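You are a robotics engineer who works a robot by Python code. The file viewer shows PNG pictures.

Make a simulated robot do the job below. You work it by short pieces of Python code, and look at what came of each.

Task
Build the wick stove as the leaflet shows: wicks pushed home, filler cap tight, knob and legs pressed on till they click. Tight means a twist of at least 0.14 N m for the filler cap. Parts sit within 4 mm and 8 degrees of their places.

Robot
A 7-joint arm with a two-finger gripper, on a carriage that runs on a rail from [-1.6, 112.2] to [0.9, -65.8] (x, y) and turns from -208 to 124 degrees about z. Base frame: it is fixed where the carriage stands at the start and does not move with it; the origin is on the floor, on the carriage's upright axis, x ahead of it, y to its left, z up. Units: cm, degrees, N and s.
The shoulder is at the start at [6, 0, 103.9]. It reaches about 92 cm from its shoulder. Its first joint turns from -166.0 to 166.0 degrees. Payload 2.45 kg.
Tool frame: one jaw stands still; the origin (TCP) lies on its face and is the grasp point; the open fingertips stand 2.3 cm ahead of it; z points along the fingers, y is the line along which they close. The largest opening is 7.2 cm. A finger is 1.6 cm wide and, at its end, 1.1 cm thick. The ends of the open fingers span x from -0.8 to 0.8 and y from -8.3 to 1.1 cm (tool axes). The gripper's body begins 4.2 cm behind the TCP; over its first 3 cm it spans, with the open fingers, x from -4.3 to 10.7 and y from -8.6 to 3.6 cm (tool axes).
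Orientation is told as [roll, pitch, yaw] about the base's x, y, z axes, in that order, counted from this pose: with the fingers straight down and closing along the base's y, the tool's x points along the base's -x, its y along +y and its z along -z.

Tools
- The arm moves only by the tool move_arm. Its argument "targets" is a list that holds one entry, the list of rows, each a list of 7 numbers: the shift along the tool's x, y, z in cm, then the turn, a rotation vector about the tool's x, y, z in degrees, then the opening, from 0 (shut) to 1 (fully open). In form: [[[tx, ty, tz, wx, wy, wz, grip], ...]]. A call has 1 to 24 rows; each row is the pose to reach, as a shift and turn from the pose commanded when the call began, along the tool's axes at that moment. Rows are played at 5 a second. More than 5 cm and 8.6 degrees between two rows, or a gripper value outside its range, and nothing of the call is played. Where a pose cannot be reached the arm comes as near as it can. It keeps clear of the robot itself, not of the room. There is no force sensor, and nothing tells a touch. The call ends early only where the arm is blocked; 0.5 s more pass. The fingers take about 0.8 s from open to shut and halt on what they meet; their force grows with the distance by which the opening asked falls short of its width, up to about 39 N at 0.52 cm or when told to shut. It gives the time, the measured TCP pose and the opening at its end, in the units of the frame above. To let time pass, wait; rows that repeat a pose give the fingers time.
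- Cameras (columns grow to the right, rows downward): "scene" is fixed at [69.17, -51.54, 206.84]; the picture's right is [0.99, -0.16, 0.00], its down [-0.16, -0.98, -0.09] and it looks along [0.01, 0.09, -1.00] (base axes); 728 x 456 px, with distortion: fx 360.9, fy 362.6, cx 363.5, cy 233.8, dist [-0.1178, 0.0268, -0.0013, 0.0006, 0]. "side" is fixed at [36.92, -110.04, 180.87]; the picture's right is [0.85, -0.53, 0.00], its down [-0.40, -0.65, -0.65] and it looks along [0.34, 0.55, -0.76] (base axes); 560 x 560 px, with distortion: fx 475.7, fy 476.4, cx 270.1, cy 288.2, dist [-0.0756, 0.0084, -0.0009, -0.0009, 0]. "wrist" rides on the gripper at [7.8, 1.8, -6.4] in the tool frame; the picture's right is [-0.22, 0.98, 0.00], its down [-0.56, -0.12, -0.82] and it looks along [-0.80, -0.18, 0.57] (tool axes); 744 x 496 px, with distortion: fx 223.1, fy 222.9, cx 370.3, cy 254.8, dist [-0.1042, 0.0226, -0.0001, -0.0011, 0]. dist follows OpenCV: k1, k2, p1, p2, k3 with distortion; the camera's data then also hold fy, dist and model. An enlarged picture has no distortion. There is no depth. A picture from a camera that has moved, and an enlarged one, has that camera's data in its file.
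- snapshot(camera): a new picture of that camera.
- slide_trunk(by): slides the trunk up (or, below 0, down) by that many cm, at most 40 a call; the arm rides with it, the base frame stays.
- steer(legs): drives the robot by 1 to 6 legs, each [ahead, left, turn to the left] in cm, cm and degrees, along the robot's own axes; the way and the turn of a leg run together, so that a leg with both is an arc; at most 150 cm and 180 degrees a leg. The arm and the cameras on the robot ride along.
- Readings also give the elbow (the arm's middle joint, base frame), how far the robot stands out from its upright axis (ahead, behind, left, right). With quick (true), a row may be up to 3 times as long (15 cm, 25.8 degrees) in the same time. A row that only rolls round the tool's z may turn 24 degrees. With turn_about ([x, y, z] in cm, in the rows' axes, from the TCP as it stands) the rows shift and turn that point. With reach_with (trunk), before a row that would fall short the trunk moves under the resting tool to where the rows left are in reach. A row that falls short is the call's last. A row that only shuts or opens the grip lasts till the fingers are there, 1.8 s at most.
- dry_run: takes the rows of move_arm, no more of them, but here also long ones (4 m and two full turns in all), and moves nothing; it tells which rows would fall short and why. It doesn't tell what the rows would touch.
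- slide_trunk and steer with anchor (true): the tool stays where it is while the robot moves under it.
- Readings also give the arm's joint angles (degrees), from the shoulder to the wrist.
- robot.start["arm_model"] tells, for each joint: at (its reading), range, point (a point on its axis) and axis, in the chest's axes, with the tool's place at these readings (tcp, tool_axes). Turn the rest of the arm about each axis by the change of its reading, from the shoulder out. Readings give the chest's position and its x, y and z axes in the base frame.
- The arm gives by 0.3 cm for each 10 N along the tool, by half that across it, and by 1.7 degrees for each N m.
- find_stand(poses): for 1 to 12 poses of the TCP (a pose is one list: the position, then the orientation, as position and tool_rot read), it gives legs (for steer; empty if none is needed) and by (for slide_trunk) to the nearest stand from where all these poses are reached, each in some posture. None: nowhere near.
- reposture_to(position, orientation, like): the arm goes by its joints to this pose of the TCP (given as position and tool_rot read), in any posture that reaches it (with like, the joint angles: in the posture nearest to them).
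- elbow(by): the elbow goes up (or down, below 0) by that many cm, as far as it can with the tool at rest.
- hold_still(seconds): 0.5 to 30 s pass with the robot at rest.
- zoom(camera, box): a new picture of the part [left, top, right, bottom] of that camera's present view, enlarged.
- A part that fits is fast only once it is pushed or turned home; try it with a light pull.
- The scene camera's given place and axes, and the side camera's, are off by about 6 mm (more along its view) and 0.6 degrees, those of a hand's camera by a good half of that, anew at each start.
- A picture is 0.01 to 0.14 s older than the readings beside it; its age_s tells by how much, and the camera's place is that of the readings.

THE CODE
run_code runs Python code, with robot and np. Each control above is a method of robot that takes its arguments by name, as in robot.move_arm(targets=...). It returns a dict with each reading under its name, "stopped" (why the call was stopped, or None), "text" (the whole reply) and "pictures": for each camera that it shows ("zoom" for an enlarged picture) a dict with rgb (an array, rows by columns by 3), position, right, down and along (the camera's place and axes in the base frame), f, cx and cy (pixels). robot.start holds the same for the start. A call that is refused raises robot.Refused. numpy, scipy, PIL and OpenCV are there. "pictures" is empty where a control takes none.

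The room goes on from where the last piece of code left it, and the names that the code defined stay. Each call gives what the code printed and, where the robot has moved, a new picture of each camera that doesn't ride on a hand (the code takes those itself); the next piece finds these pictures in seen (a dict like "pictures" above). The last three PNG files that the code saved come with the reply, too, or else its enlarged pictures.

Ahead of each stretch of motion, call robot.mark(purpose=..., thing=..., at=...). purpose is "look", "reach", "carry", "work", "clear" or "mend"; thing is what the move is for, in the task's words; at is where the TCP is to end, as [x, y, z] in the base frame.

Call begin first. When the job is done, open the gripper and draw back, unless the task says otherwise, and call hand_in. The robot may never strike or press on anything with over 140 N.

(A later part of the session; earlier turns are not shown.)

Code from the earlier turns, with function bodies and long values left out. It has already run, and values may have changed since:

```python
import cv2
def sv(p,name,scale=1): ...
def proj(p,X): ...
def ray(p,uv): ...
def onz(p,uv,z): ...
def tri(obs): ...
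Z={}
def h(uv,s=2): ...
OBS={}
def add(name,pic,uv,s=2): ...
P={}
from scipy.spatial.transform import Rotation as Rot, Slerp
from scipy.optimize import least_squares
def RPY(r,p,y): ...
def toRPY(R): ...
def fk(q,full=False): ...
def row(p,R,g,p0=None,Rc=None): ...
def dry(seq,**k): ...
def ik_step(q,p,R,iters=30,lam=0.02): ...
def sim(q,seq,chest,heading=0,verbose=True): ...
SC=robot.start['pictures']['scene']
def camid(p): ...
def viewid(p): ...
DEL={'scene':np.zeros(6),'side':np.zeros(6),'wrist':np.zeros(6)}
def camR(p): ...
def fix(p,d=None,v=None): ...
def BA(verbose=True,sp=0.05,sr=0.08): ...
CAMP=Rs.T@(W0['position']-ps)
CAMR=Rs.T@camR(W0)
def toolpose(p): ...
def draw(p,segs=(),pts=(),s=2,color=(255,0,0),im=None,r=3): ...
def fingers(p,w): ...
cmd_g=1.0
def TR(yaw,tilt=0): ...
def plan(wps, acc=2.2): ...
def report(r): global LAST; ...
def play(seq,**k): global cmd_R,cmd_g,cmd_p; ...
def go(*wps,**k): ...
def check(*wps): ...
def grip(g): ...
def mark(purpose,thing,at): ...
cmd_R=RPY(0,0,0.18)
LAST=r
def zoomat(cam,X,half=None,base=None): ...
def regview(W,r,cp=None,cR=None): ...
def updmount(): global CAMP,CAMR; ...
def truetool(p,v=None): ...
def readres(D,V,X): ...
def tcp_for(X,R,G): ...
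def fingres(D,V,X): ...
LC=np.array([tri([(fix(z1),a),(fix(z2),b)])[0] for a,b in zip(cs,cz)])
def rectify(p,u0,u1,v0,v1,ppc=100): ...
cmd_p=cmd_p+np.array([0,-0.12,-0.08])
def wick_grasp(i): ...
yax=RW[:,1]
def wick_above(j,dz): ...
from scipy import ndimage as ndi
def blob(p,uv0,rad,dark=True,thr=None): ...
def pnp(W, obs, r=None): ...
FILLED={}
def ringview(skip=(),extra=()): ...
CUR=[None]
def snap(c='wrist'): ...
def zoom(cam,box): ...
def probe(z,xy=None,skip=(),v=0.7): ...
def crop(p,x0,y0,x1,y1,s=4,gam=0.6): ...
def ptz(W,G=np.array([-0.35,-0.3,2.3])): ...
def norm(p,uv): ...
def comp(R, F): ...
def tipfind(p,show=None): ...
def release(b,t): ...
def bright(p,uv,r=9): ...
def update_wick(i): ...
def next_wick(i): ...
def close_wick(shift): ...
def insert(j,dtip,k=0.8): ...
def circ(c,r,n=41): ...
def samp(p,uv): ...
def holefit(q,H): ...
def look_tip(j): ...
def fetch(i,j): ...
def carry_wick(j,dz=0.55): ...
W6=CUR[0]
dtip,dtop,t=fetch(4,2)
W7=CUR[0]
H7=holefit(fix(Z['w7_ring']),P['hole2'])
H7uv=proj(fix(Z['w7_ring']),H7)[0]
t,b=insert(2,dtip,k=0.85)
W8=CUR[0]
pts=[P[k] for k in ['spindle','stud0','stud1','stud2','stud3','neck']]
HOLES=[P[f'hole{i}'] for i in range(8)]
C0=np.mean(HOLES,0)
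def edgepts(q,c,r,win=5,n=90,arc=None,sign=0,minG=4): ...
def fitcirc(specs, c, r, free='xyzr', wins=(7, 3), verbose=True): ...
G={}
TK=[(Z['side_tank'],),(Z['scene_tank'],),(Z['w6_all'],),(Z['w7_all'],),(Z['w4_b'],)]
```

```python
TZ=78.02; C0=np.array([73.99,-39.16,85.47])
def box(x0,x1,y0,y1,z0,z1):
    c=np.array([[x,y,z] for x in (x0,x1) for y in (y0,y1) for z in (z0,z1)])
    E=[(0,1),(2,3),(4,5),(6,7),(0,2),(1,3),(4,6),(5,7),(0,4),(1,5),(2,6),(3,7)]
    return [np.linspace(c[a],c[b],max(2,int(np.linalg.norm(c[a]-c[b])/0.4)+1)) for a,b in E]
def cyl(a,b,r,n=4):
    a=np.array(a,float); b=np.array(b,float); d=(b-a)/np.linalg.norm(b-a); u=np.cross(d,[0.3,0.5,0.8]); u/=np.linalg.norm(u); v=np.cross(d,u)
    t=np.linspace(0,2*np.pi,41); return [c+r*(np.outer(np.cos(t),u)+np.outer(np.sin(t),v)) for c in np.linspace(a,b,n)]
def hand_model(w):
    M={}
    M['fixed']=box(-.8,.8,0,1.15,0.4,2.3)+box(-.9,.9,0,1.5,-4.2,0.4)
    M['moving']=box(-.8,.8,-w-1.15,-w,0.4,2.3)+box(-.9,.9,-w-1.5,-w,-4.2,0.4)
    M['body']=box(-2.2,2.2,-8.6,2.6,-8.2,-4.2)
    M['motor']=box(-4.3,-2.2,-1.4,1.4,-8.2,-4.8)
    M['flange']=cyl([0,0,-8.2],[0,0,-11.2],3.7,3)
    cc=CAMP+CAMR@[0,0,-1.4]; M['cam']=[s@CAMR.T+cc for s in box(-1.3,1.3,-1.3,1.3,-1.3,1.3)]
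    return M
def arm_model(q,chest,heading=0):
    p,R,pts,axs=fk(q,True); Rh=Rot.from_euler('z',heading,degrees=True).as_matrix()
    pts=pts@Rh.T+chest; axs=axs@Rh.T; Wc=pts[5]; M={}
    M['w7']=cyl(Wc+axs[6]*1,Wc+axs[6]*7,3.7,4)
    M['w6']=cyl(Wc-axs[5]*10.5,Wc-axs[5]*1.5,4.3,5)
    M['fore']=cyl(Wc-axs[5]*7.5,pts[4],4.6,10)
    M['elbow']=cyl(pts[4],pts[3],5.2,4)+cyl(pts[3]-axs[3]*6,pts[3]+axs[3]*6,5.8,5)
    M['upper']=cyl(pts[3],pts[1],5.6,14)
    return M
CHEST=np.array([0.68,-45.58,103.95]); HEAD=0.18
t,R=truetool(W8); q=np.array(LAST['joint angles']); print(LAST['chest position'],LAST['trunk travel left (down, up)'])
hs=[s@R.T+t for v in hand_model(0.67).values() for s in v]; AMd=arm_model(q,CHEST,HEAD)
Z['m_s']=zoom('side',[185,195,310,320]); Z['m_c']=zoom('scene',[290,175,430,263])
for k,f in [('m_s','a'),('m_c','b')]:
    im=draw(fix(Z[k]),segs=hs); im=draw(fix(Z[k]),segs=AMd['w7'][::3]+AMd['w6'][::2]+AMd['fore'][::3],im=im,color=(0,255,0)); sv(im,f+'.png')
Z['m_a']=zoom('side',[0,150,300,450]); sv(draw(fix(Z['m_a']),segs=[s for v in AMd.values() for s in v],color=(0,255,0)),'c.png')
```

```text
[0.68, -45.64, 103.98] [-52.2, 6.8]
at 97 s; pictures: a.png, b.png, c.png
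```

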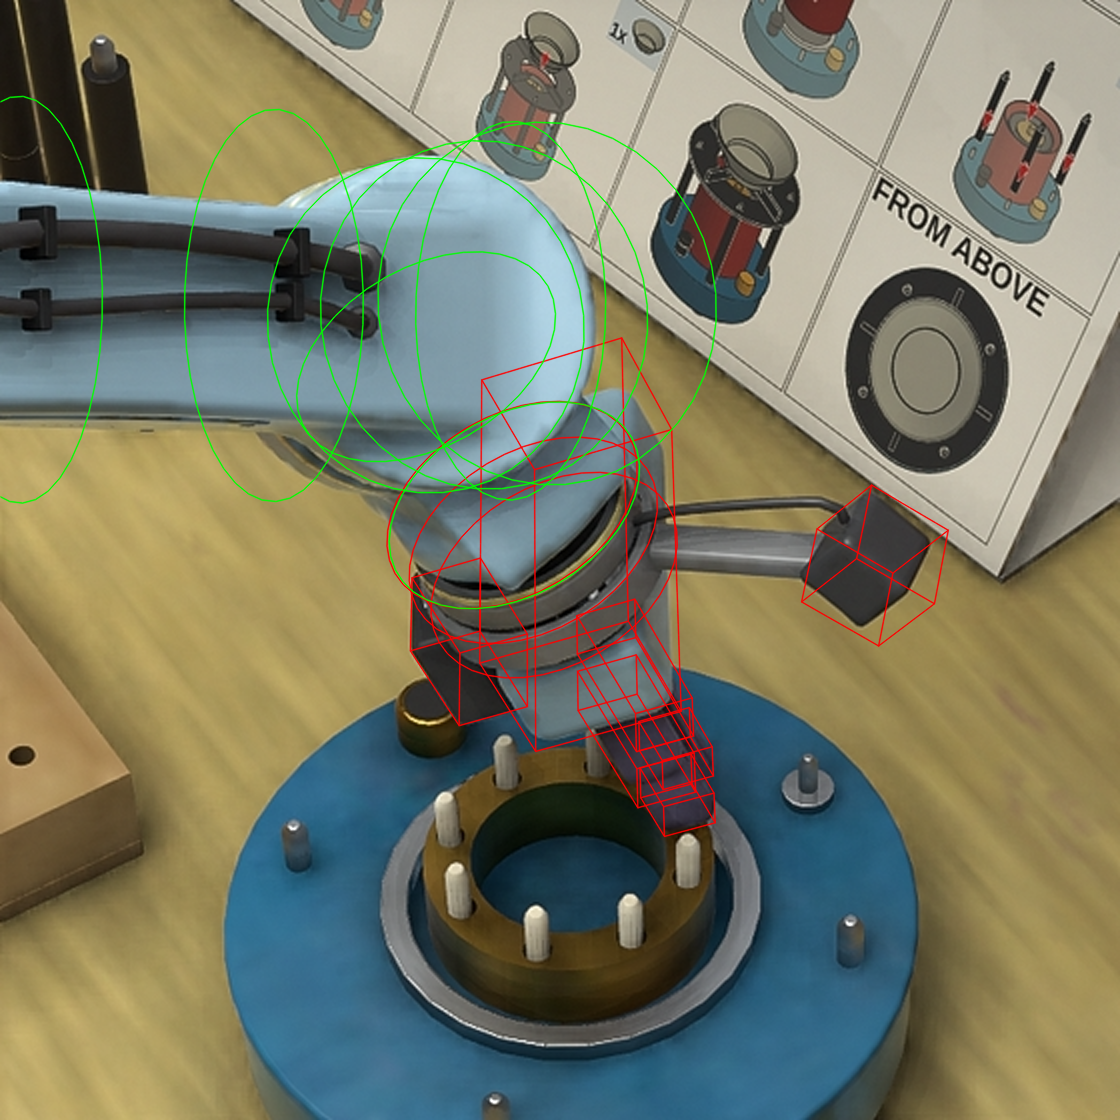

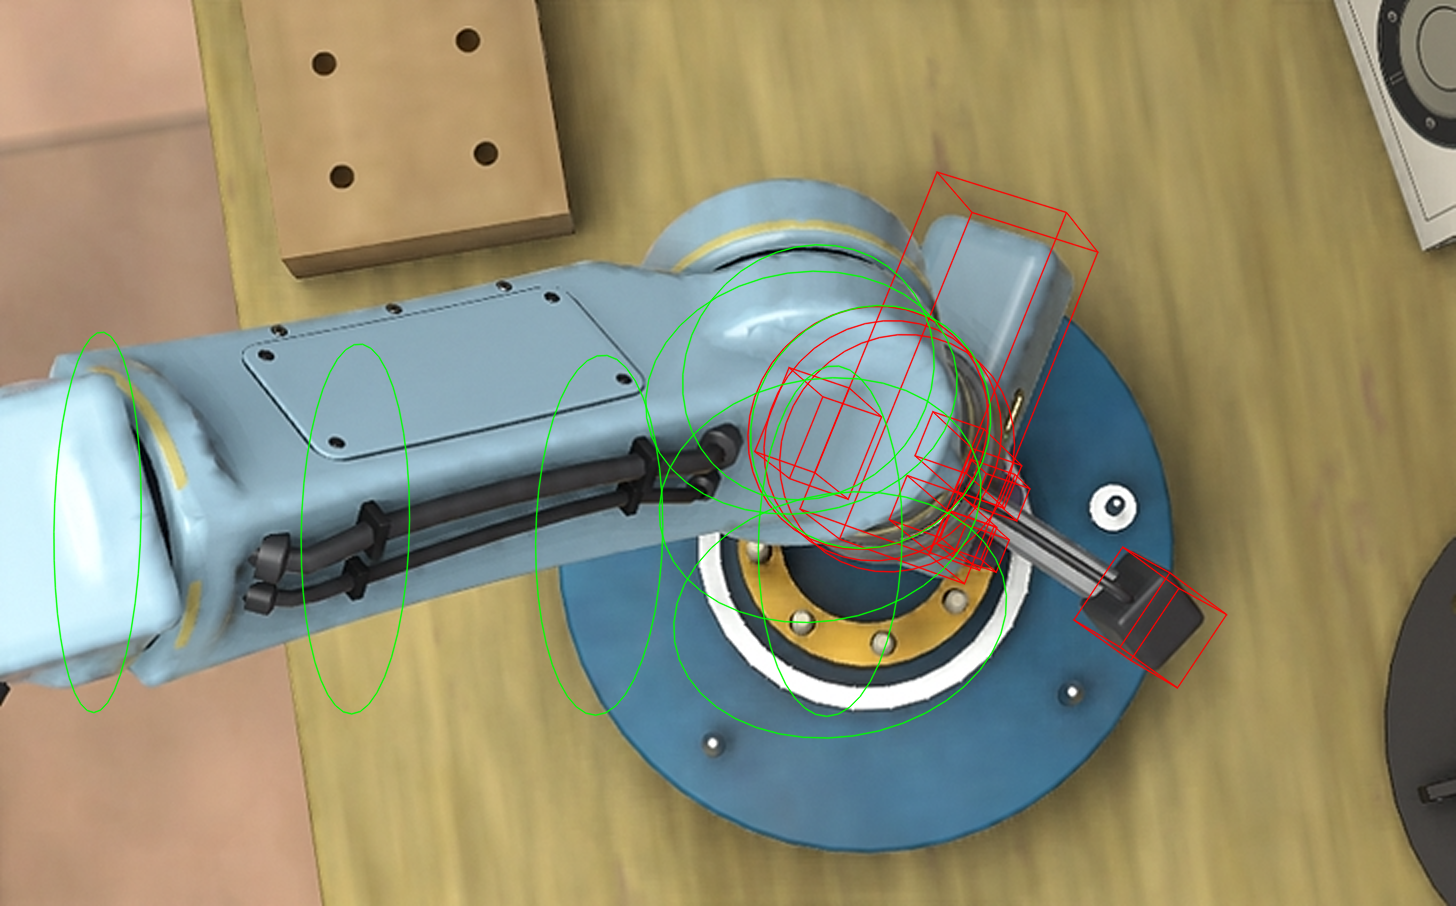

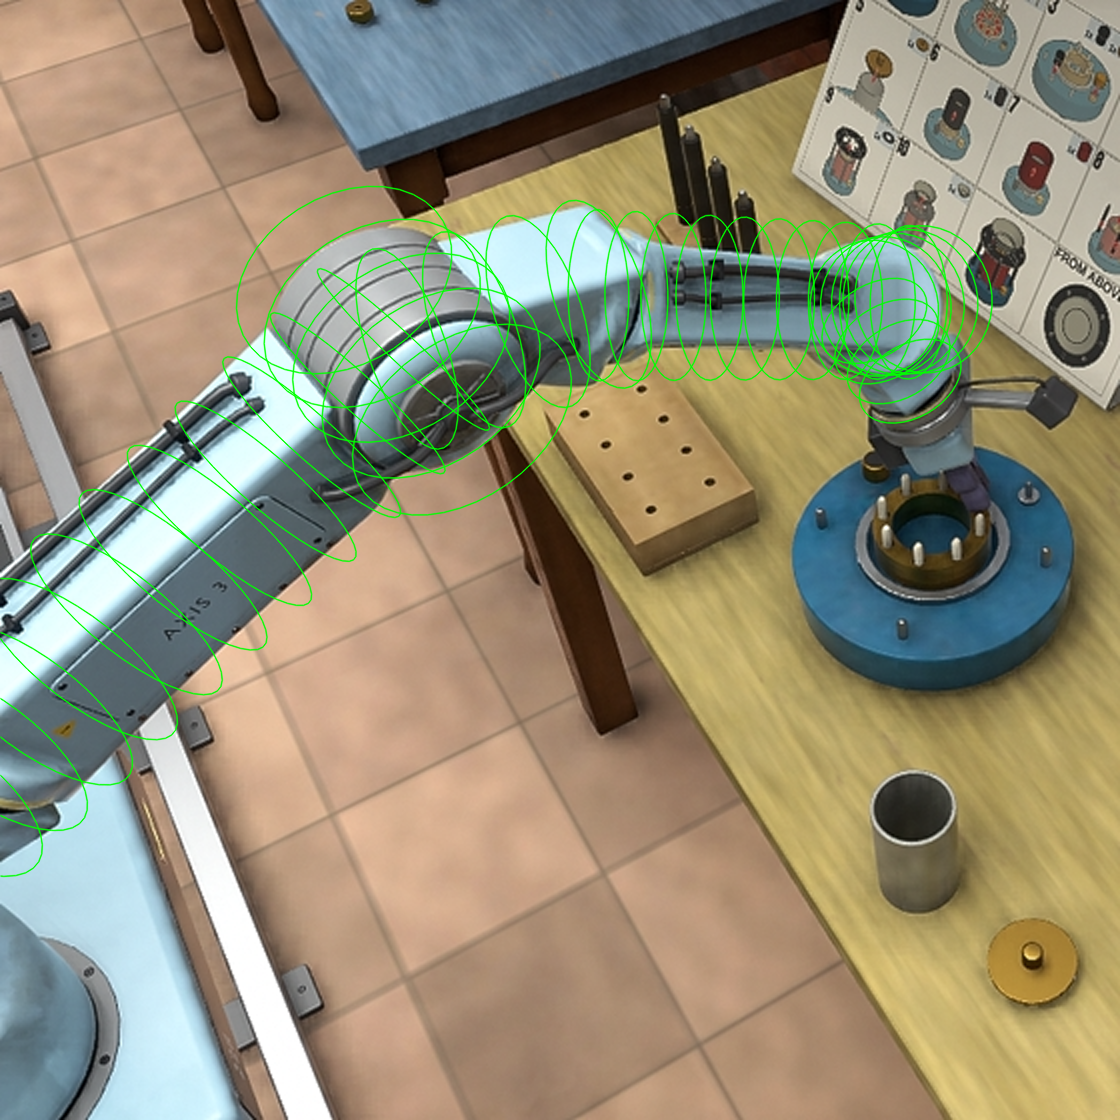

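```python
def hand_model(w):
    M={}
    M['fixed']=box(-.8,.8,0,1.15,0.4,2.3)+box(-.9,.9,0,1.5,-4.2,0.4)
    M['moving']=box(-.8,.8,-w-1.15,-w,0.4,2.3)+box(-.9,.9,-w-1.5,-w,-4.2,0.4)
    M['body']=box(-2.2,2.2,-8.0,2.6,-8.2,-4.2)
    M['motor']=box(-4.3,-2.2,-1.4,1.4,-8.2,-4.7)
    M['flange']=cyl([0,0,-8.2],[0,0,-11.2],3.7,3)
    cc=CAMP+CAMR@[0,0,-1.4]; M['cam']=[s@CAMR.T+cc for s in box(-1.4,1.4,-1.4,1.4,-1.4,1.4)]
    return M
def arm_model(q,chest,heading=0):
    p,R,pts,axs=fk(q,True); Rh=Rot.from_euler('z',heading,degrees=True).as_matrix()
    pts=pts@Rh.T+chest; axs=axs@Rh.T; Wc=pts[5]; M={}
    M['w7']=cyl(Wc+axs[6]*2,Wc+axs[6]*7,3.9,4)
    M['w6']=cyl(Wc-axs[5]*2.8,Wc+axs[5]*5.5,4.2,5)
    M['fore']=cyl(Wc,pts[4],4.6,14)
    M['elbow']=cyl(pts[4],pts[3],5.2,4)+cyl(pts[3]-axs[3]*5,pts[3]+axs[3]*5,5.2,5)
    M['upper']=cyl(pts[3],pts[1],5.6,14)
    return M
ENV={'tank':(73.99,-39.16,10.36,TZ,82.95),'wicks':(73.99,-39.16,4.3,TZ,87.35),'neck':(73.98,-30.77,1.05,TZ,84.5),'spindle':(82.37,-39.14,.3,TZ,84.8),
 'tube1':(60.65,-59.69,2.68,TZ,86.95),'tube2':(79.11,-71.26,4.65,TZ,87.47),'tube3':(86.07,-90.08,6.05,TZ,88.4),'pan':(105.67,-77.19,7.3,TZ,82.5),'grate':(101.28,-48.97,10.2,TZ,80.0),
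 'spr':(63.51,-69.2,2.9,TZ,80.35),'cap':(65.92,-79.99,1.5,TZ,79.8),'knob':(73.36,-86.85,1.3,TZ,80.45),'block':(60.5,-18,9.9,TZ,82)}
for i in range(4): ENV[f'stud{i}']=(*P[f'stud{i}'][:2],.4,TZ,84.75); ENV[f'leg{i}']=(*P[f'leg{i}'][:2],.72,TZ,92.8)
def leafdist(X):
    ex=LC[1]-LC[0]; ey=LC[3]-LC[0]; d=X-LC[0]; u=np.clip(d@ex/(ex@ex),0,1); v=np.clip(d@ey/(ey@ey),0,1)
    return np.linalg.norm(d-np.outer(u,ex)-np.outer(v,ey),axis=1)
def clear(parts,ignore=()):
    out={}
    for pn,X in parts.items():
        for en,(cx,cy,r,z0,z1) in ENV.items():
            if en in ignore or (pn,en) in ignore: continue
            dr=np.hypot(X[:,0]-cx,X[:,1]-cy)-r; dz=np.maximum(X[:,2]-z1,z0-X[:,2])
            d=np.where((dr<0)&(dz<0),np.maximum(dr,dz),np.hypot(np.maximum(dr,0),np.maximum(dz,0)))
            out[(pn,en)]=d.min()
        on=X[:,0]>52
        if on.any() and (pn,'table') not in ignore: out[(pn,'table')]=(X[on,2]-TZ).min()
        out[(pn,'leaflet')]=leafdist(X).min()
    return out
def simseq(seq,q=None,ignore=(),held=None,chest=None,head=None,n=5,show=True):
    q=np.array(LAST['joint angles'],float) if q is None else q; chest=CHEST if chest is None else np.array(chest,float); head=HEAD if head is None else head
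    Rh=Rot.from_euler('z',head,degrees=True).as_matrix(); best={}; emax=0; qs=[]
    for k,(p,R,g) in enumerate(seq):
        q,e=ik_step(q,Rh.T@(np.array(p)-chest),Rh.T@R); emax=max(emax,e); qs.append(q)
        parts={n_:np.vstack(v)@R.T+p for n_,v in hand_model(7.2*g).items()}; parts.update({n_:np.vstack(v) for n_,v in arm_model(q,chest,head).items()})
        if held is not None: parts['held']=held@R.T+p
        for key,d in clear(parts,ignore).items():
            if key not in best or d<best[key][0]: best[key]=(d,k)
    qs=np.array(qs)
    if show: print(' rows',len(seq),'ikerr %.2f'%emax,'q_end',np.round(q),'q4min %.0f'%qs[:,3].min(),'q7 %.0f..%.0f'%(qs[:,6].min(),qs[:,6].max()),'|',', '.join(f'{a}/{b} {d:.1f}@{k}' for (a,b),(d,k) in sorted(best.items(),key=lambda kv:kv[1][0])[:n]))
    return q
def vplan(start,wps):
    global cmd_p,cmd_R,cmd_g
    keep=(cmd_p,cmd_R,cmd_g); cmd_p,cmd_R,cmd_g=np.array(start[0],float),start[1],start[2]
    try: return plan(wps)
    finally: cmd_p,cmd_R,cmd_g=keep
Z['k_s']=zoomat('side',P['knob']); Z['k_c']=zoomat('scene',P['knob'])
G['knob']=fitcirc([(Z['k_s'],(-30,130)),(Z['k_c'],(180,330))],P['knob']-[0,0,0.25],1.22,free='r',wins=(4,2))
G['capc']=fitcirc([(Z['k_s'],(-30,130)),(Z['k_c'],(180,330))],P['cap']-[0,0,0.2],1.45,free='r',wins=(4,2))
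for yaw,tilt in [(100,35),(110,30),(120,30),(130,30),(120,25)]:
    R=TR(yaw,tilt); tg=tcp_for(P['knob']-[0,0,0.6],R,[0,-1.25,1.3])
    seq=plan([dict(p=cmd_p+[0,0,8],b=3),dict(p=tg+[0,0,14],R=R,g=0.55,b=5),dict(p=tg)])
    print(yaw,tilt,tg); q1=simseq(seq[2:],ignore=['knob'])
for yaw,tilt in [(150,30),(160,30),(150,25),(140,30)]:
    R2=TR(yaw,tilt); tg2=tcp_for([82.37,-39.14,85.75-0.6],R2,[0,-1.25,1.3])
    seq=vplan((tg,R,0.35),[dict(p=tg+[0,0,12],b=4),dict(p=tg2+[0,0,7],R=R2,b=3),dict(p=tg2,g=0.45)])
    print(yaw,tilt,tg2); simseq(seq[3:],q=q1,ignore=['knob','spindle'])
```

```text
circle [ 73.36 -86.85  80.19   1.32] n 180 mad 0.015
circle [ 65.92 -79.99  79.56   1.42] n 143 mad 0.016
100 35 [ 72.   -86.34  80.9 ]
 rows 15 ikerr 0.00 q_end [  21.   79.  -14.   42.  -36.   50. -120.] q4min 42 q7 -142..-120 | fixed/table 0.5@14, moving/table 0.5@14, body/tube3 2.5@13, body/tube2 2.6@14, moving/tube3 3.0@12
110 30 [ 71.97 -86.67  80.96]
 rows 15 ikerr 0.00 q_end [  25.   76.   -7.   44.  -34.   46. -133.] q4min 44 q7 -143..-133 | fixed/table 0.5@14, moving/table 0.5@14, body/tube2 2.6@14, body/tube3 3.1@13, moving/tube3 3.3@12
120 30 [ 71.96 -86.92  80.96]
 rows 15 ikerr 0.00 q_end [  28.   74.   -3.   49.  -33.   38. -141.] q4min 49 q7 -149..-141 | fixed/table 0.5@14, moving/table 0.5@14, body/tube2 2.6@14, motor/cap 3.4@14, moving/tube3 3.6@12
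130 30 [ 71.99 -87.16  80.96]
 rows 15 ikerr 0.00 q_end [  31.   73.    2.   51.  -33.   33. -151.] q4min 51 q7 -158..-143 | fixed/table 0.5@14, moving/table 0.5@14, body/tube2 3.2@14, motor/cap 3.6@14, moving/tube3 4.1@12
120 25 [ 72.01 -87.    81.01]
 rows 15 ikerr 0.00 q_end [  30.   77.    1.   42.  -32.   48. -150.] q4min 42 q7 -156..-143 | fixed/table 0.6@14, moving/table 0.6@14, body/tube2 2.9@14, moving/tube3 3.7@12, body/tube3 3.8@14
150 30 [ 81.18 -39.9   86.28]
 rows 13 ikerr 0.00 q_end [  -9.   66.   -2.   59.  -40.   41. -130.] q4min 50 q7 -153..-130 | fixed/wicks 0.7@12, motor/wicks 0.8@12, fixed/tank 0.9@12, moving/tank 0.9@12, body/wicks 1.5@12
160 30 [ 81.33 -40.09  86.28]
 rows 13 ikerr 0.00 q_end [  -6.   64.    2.   62.  -40.   35. -138.] q4min 50 q7 -153..-138 | motor/wicks 0.8@12, fixed/tank 0.9@12, moving/tank 0.9@12, fixed/wicks 1.1@12, body/wicks 1.5@12
150 25 [ 81.27 -39.95  86.33]
 rows 13 ikerr 0.00 q_end [  -7.   67.    2.   54.  -39.   48. -138.] q4min 49 q7 -153..-138 | fixed/tank 1.0@12, moving/tank 1.0@12, fixed/wicks 1.0@12, motor/wicks 1.4@12, body/wicks 1.9@12
140 30 [ 81.07 -39.68  86.28]
 rows 13 ikerr 0.00 q_end [ -12.   68.   -5.   55.  -40.   48. -124.] q4min 50 q7 -152..-124 | fixed/wicks 0.5@12, motor/wicks 0.8@12, fixed/tank 0.9@12, moving/tank 0.9@12, body/wicks 1.5@12
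at 97 s; pictures: 365_zoom.png, 366_zoom.png
```

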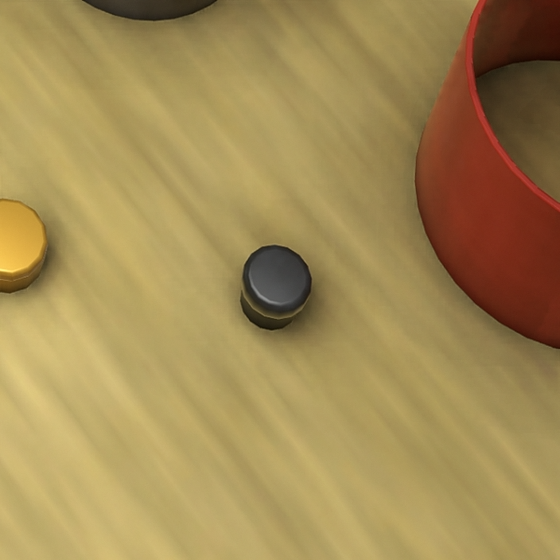

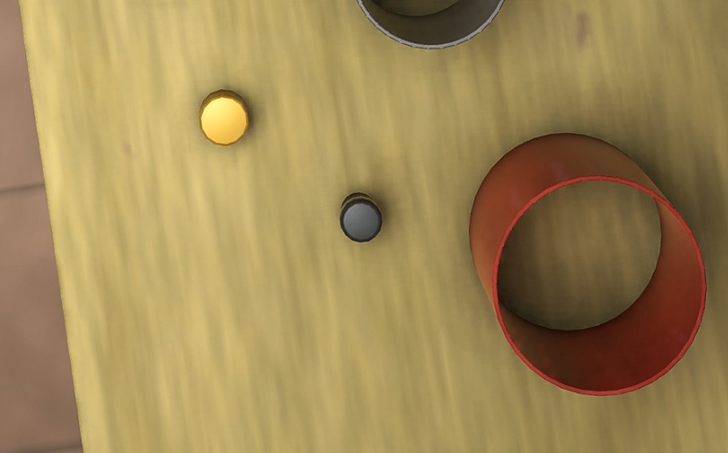

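```python
FILLED[2]=True; release(b,t)
RK=TR(120,25); GK=np.array([0,-1.22,1.5])
tg=tcp_for(P['knob']-[0,0,0.55],RK,GK); mark('reach','knob',tg)
a=cmd_p+0.18*yax
wps=[dict(p=a+[0,0,0.3],v=0.6,b=0.2),dict(p=a+[0,0,7],v=3.5,b=3.5),dict(p=tg+[0,0,13.5],R=RK,g=0.52,b=5),dict(p=tg+[0,0,4.5]+0.3*RK[:,1],v=3.5)]
simseq(plan(wps)[4:],ignore=['knob']); check(*wps); go(*wps)
W9=snap(); regview(W9,LAST,cmd_p.copy(),cmd_R.copy())
Z['w9_k']=zoomat('wrist',P['knob']-[0,0,1],base=W9); Z['w9_c']=zoomat('wrist',[P['cap'],P['spr']],base=W9)
sv(draw(fix(Z['w9_k']),pts=[P['knob']]),'a.png'); sv(W9,'b.png',1.5)
Z['s1']=zoom('side',[202,255,295,348]); sv(draw(fix(Z['s1']),pts=[x+[0,0,1.8] for x in HOLES],r=1),'c.png')
```

```text
t=98.0 cmd=[ 77.05 -39.33  88.2 ] err=[0.16 0.2  0.02] rot_err=[ 0.11 -0.18  0.07] w=1.2 q=[  -6.   60.    5.   65.  -37.   48. -138.] stop=None
 rows 13 ikerr 0.00 q_end [  30.   72.    1.   45.  -33.   50. -151.] q4min 44 q7 -155..-142 | moving/tube3 4.0@11, body/tube2 4.4@12, body/tube3 4.5@12, moving/tube2 4.9@6, fixed/tube2 5.1@5
17 rows; every row is in reach
t=102.0 cmd=[ 71.73 -87.07  85.74] err=[ 0.1  -0.    0.17] rot_err=[-0.26  0.06  0.02] w=3.74 q=[  30.   72.    1.   45.  -33.   51. -151.] stop=None
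at 102 s; pictures: scene, side, a.png, b.png, c.png
```

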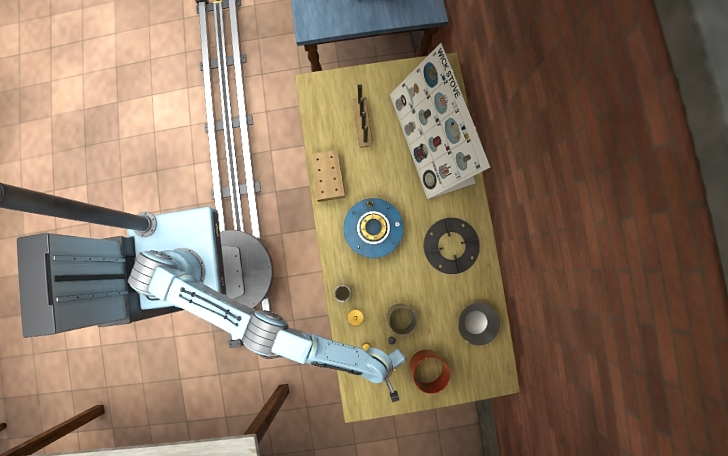

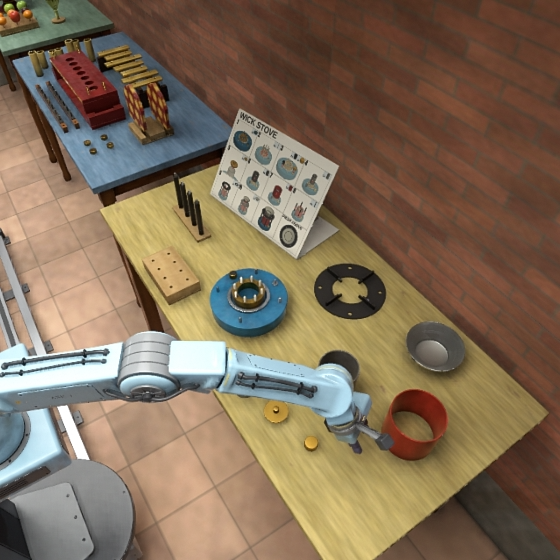

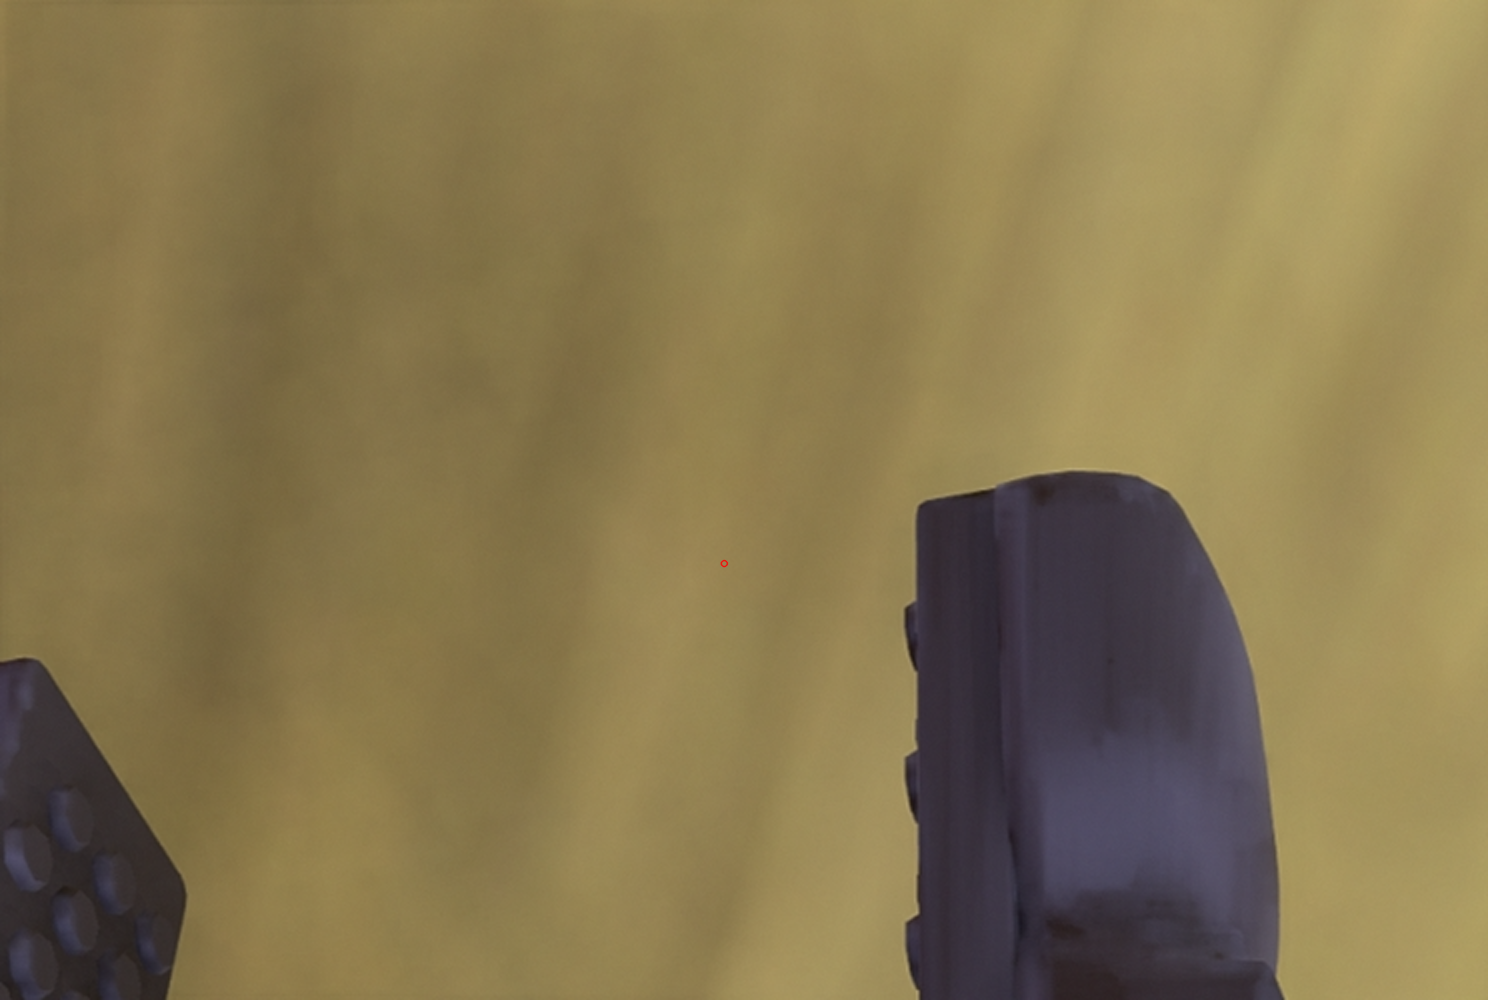

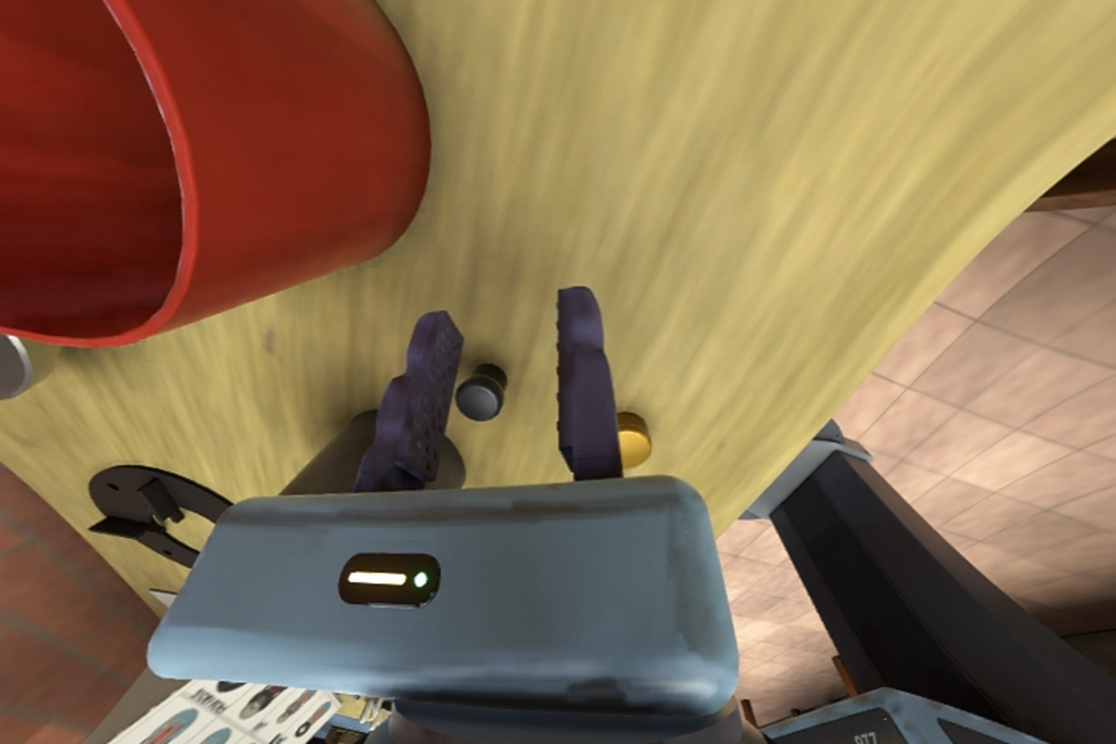

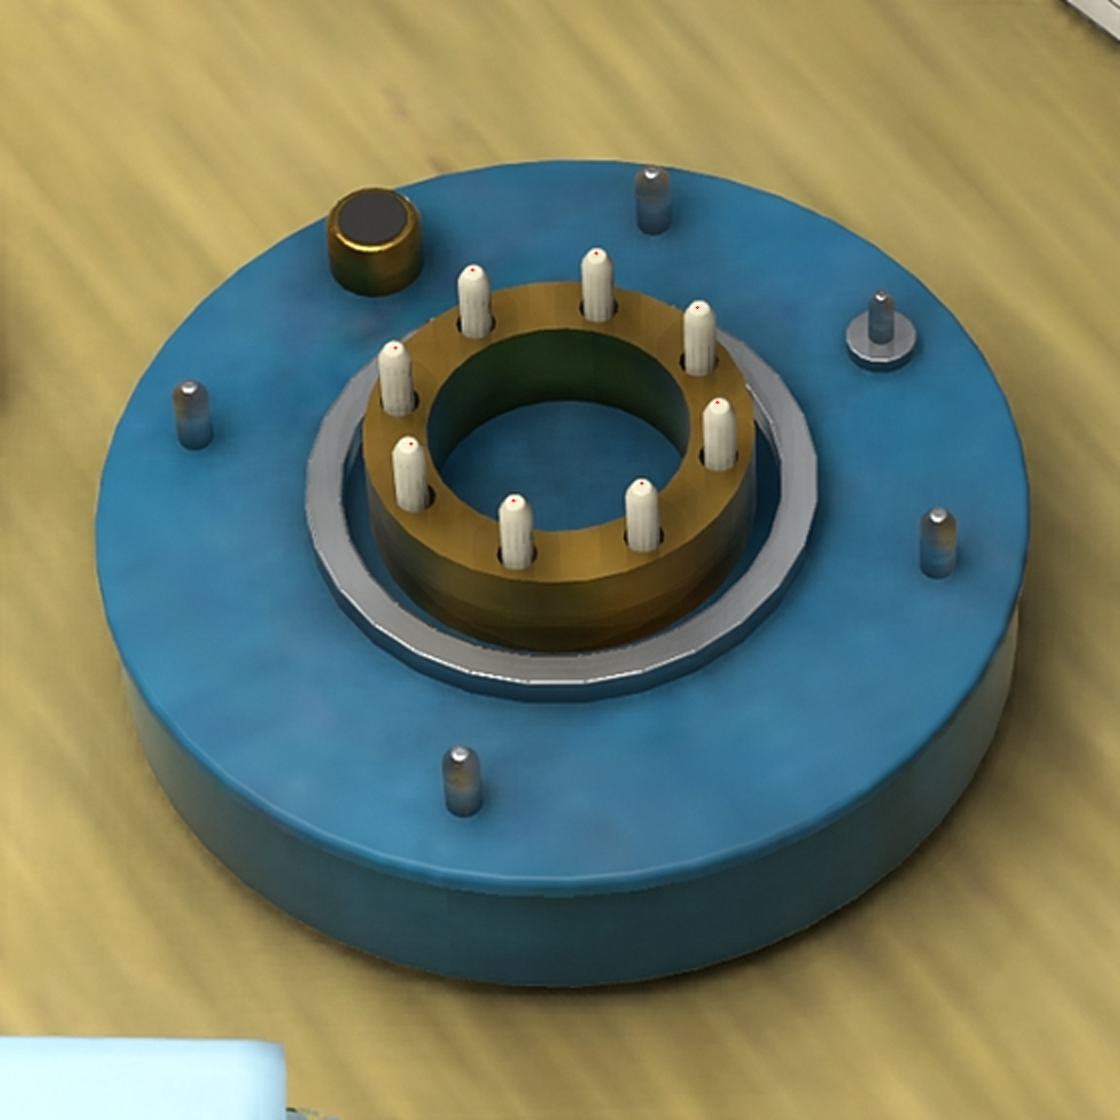

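```python
Xk=onz(fix(SC),(392,341),80.44)[0]; print(Xk)
Z['w9_k']=zoomat('wrist',Xk-[0,0,1],base=W9); Z['k_c']=zoom('scene',[335,295,456,371])
S_now=snap('scene'); d=cv2.absdiff(S_now['rgb'],SC['rgb'])
sv(draw(fix(Z['w9_k']),pts=[Xk,P['cap']]),'a.png'); sv(draw(fix(Z['k_c']),pts=[Xk,P['cap'],P['spr']],segs=[circ(G[k][:3],G[k][3]) for k in ['tube2','tube1','tube3','sprd']]),'b.png'); sv(np.clip(d[30:430,280:540].astype(int)*3,0,255).astype(np.uint8),'c.png',2.5)
```

```text
[ 75.06 -78.81  80.44]
at 102 s; pictures: a.png, b.png, c.png
```

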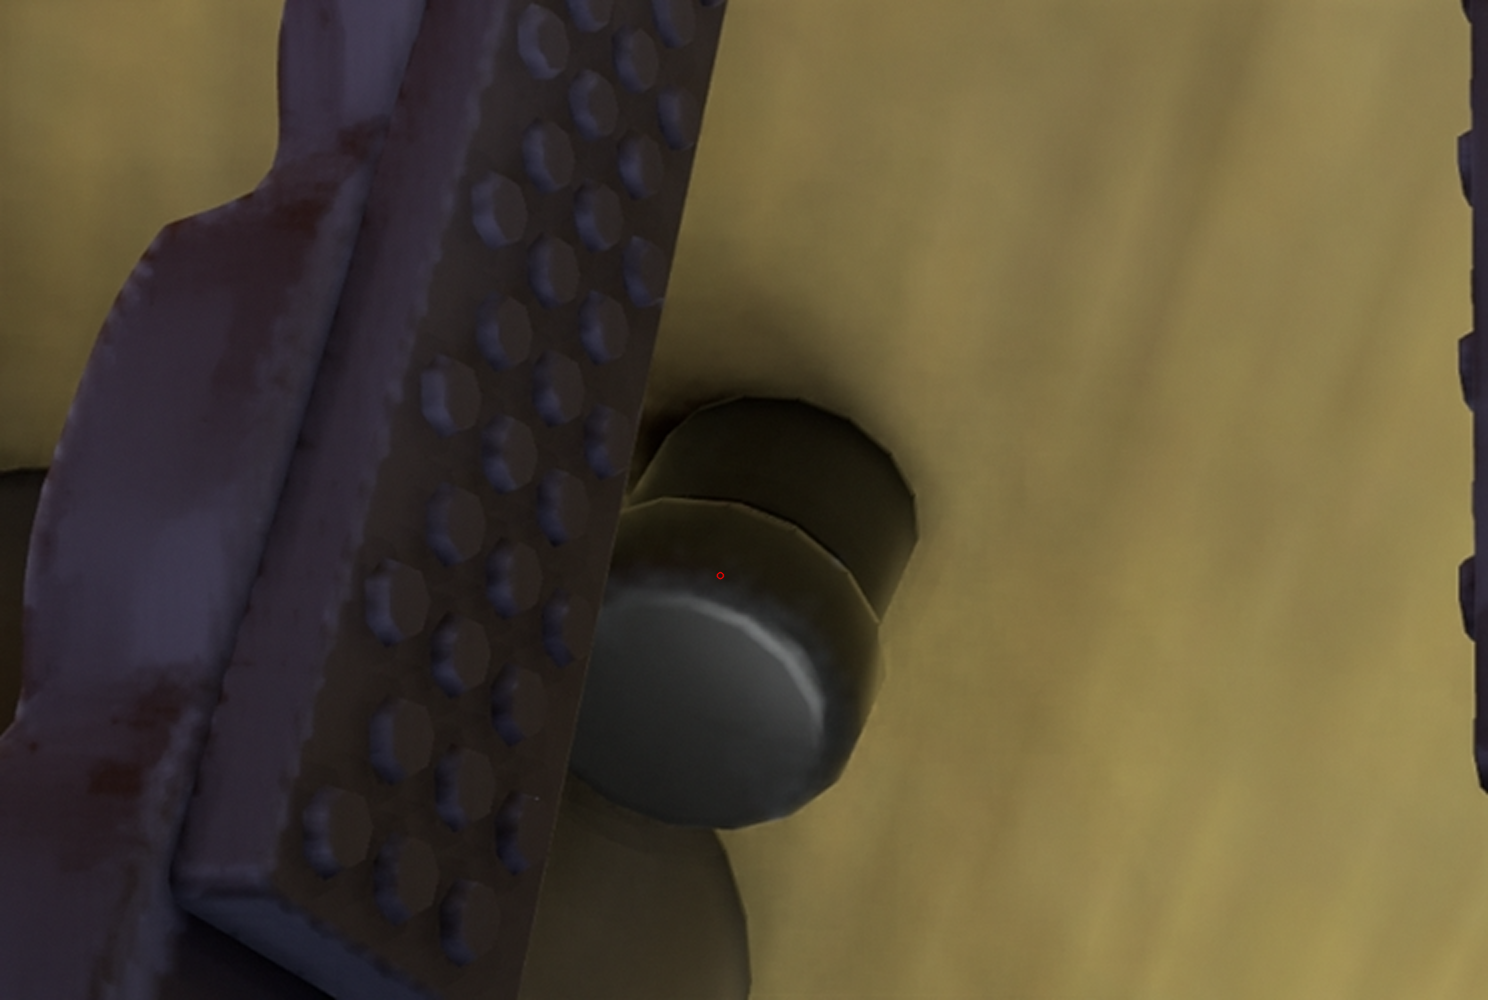

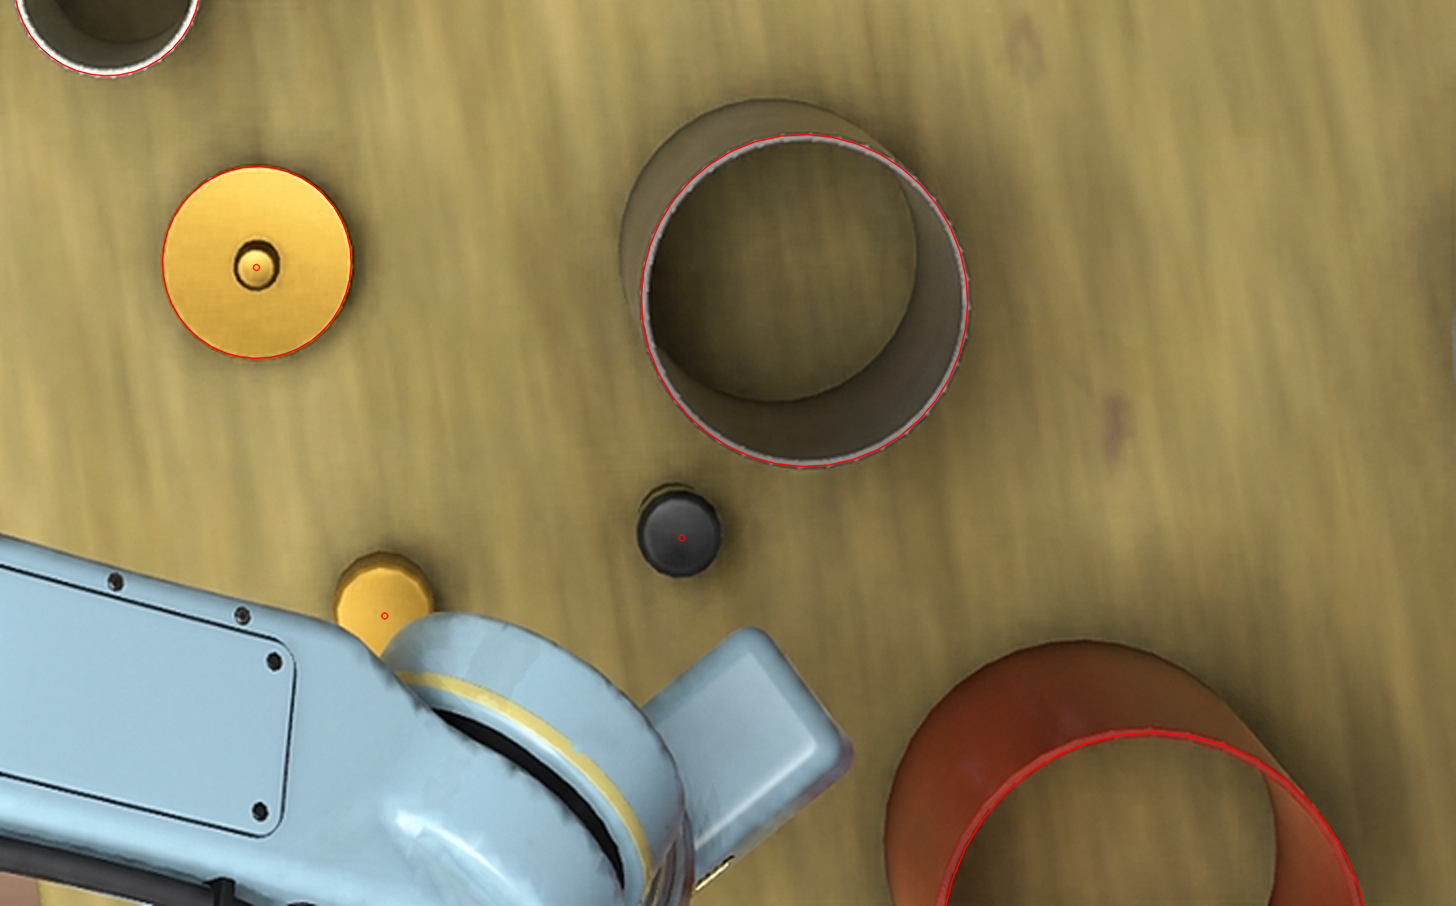

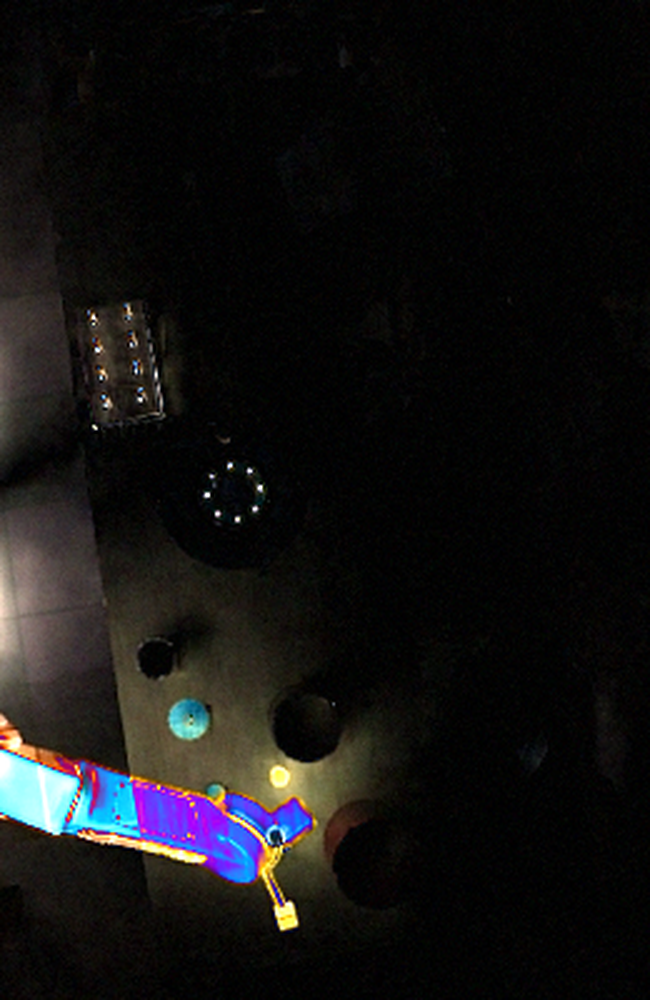

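```python
print(tri([(fix(Z['w9_k']),h((687,697))),(fix(Z['k_c']),h((679,535)))]))
r=robot.snapshot(camera='wrist'); print(r['text']); Wn=r['pictures']['wrist']; CUR[0]=Wn
Z['w9_k2']=zoomat('wrist',Xk-[0,0,1],base=Wn); Z['k_c2']=zoom('scene',[335,295,456,371])
print(W9['position'],Wn['position'],W9['along'],Wn['along'])
sv(draw(fix(Z['w9_k2']),pts=[Xk,P['cap']]),'a.png'); sv(draw(fix(Z['k_c2']),pts=[Xk]),'b.png'); sv(draw(fix(Wn),pts=[Xk,P['cap']],segs=[circ(G['tube3'][:3],G['tube3'][3]),circ([79.11,-71.26,TZ],4.65)]),'c.png')
```

```text
(array([ 74.93, -78.52,  81.38]), [0.02, 0.02])
taken
[ 72.44 -91.77  94.78] [ 72.44 -91.77  94.79] [-0.09  0.5  -0.86] [-0.09  0.5  -0.86]
at 102 s; pictures: a.png, b.png, c.png
```

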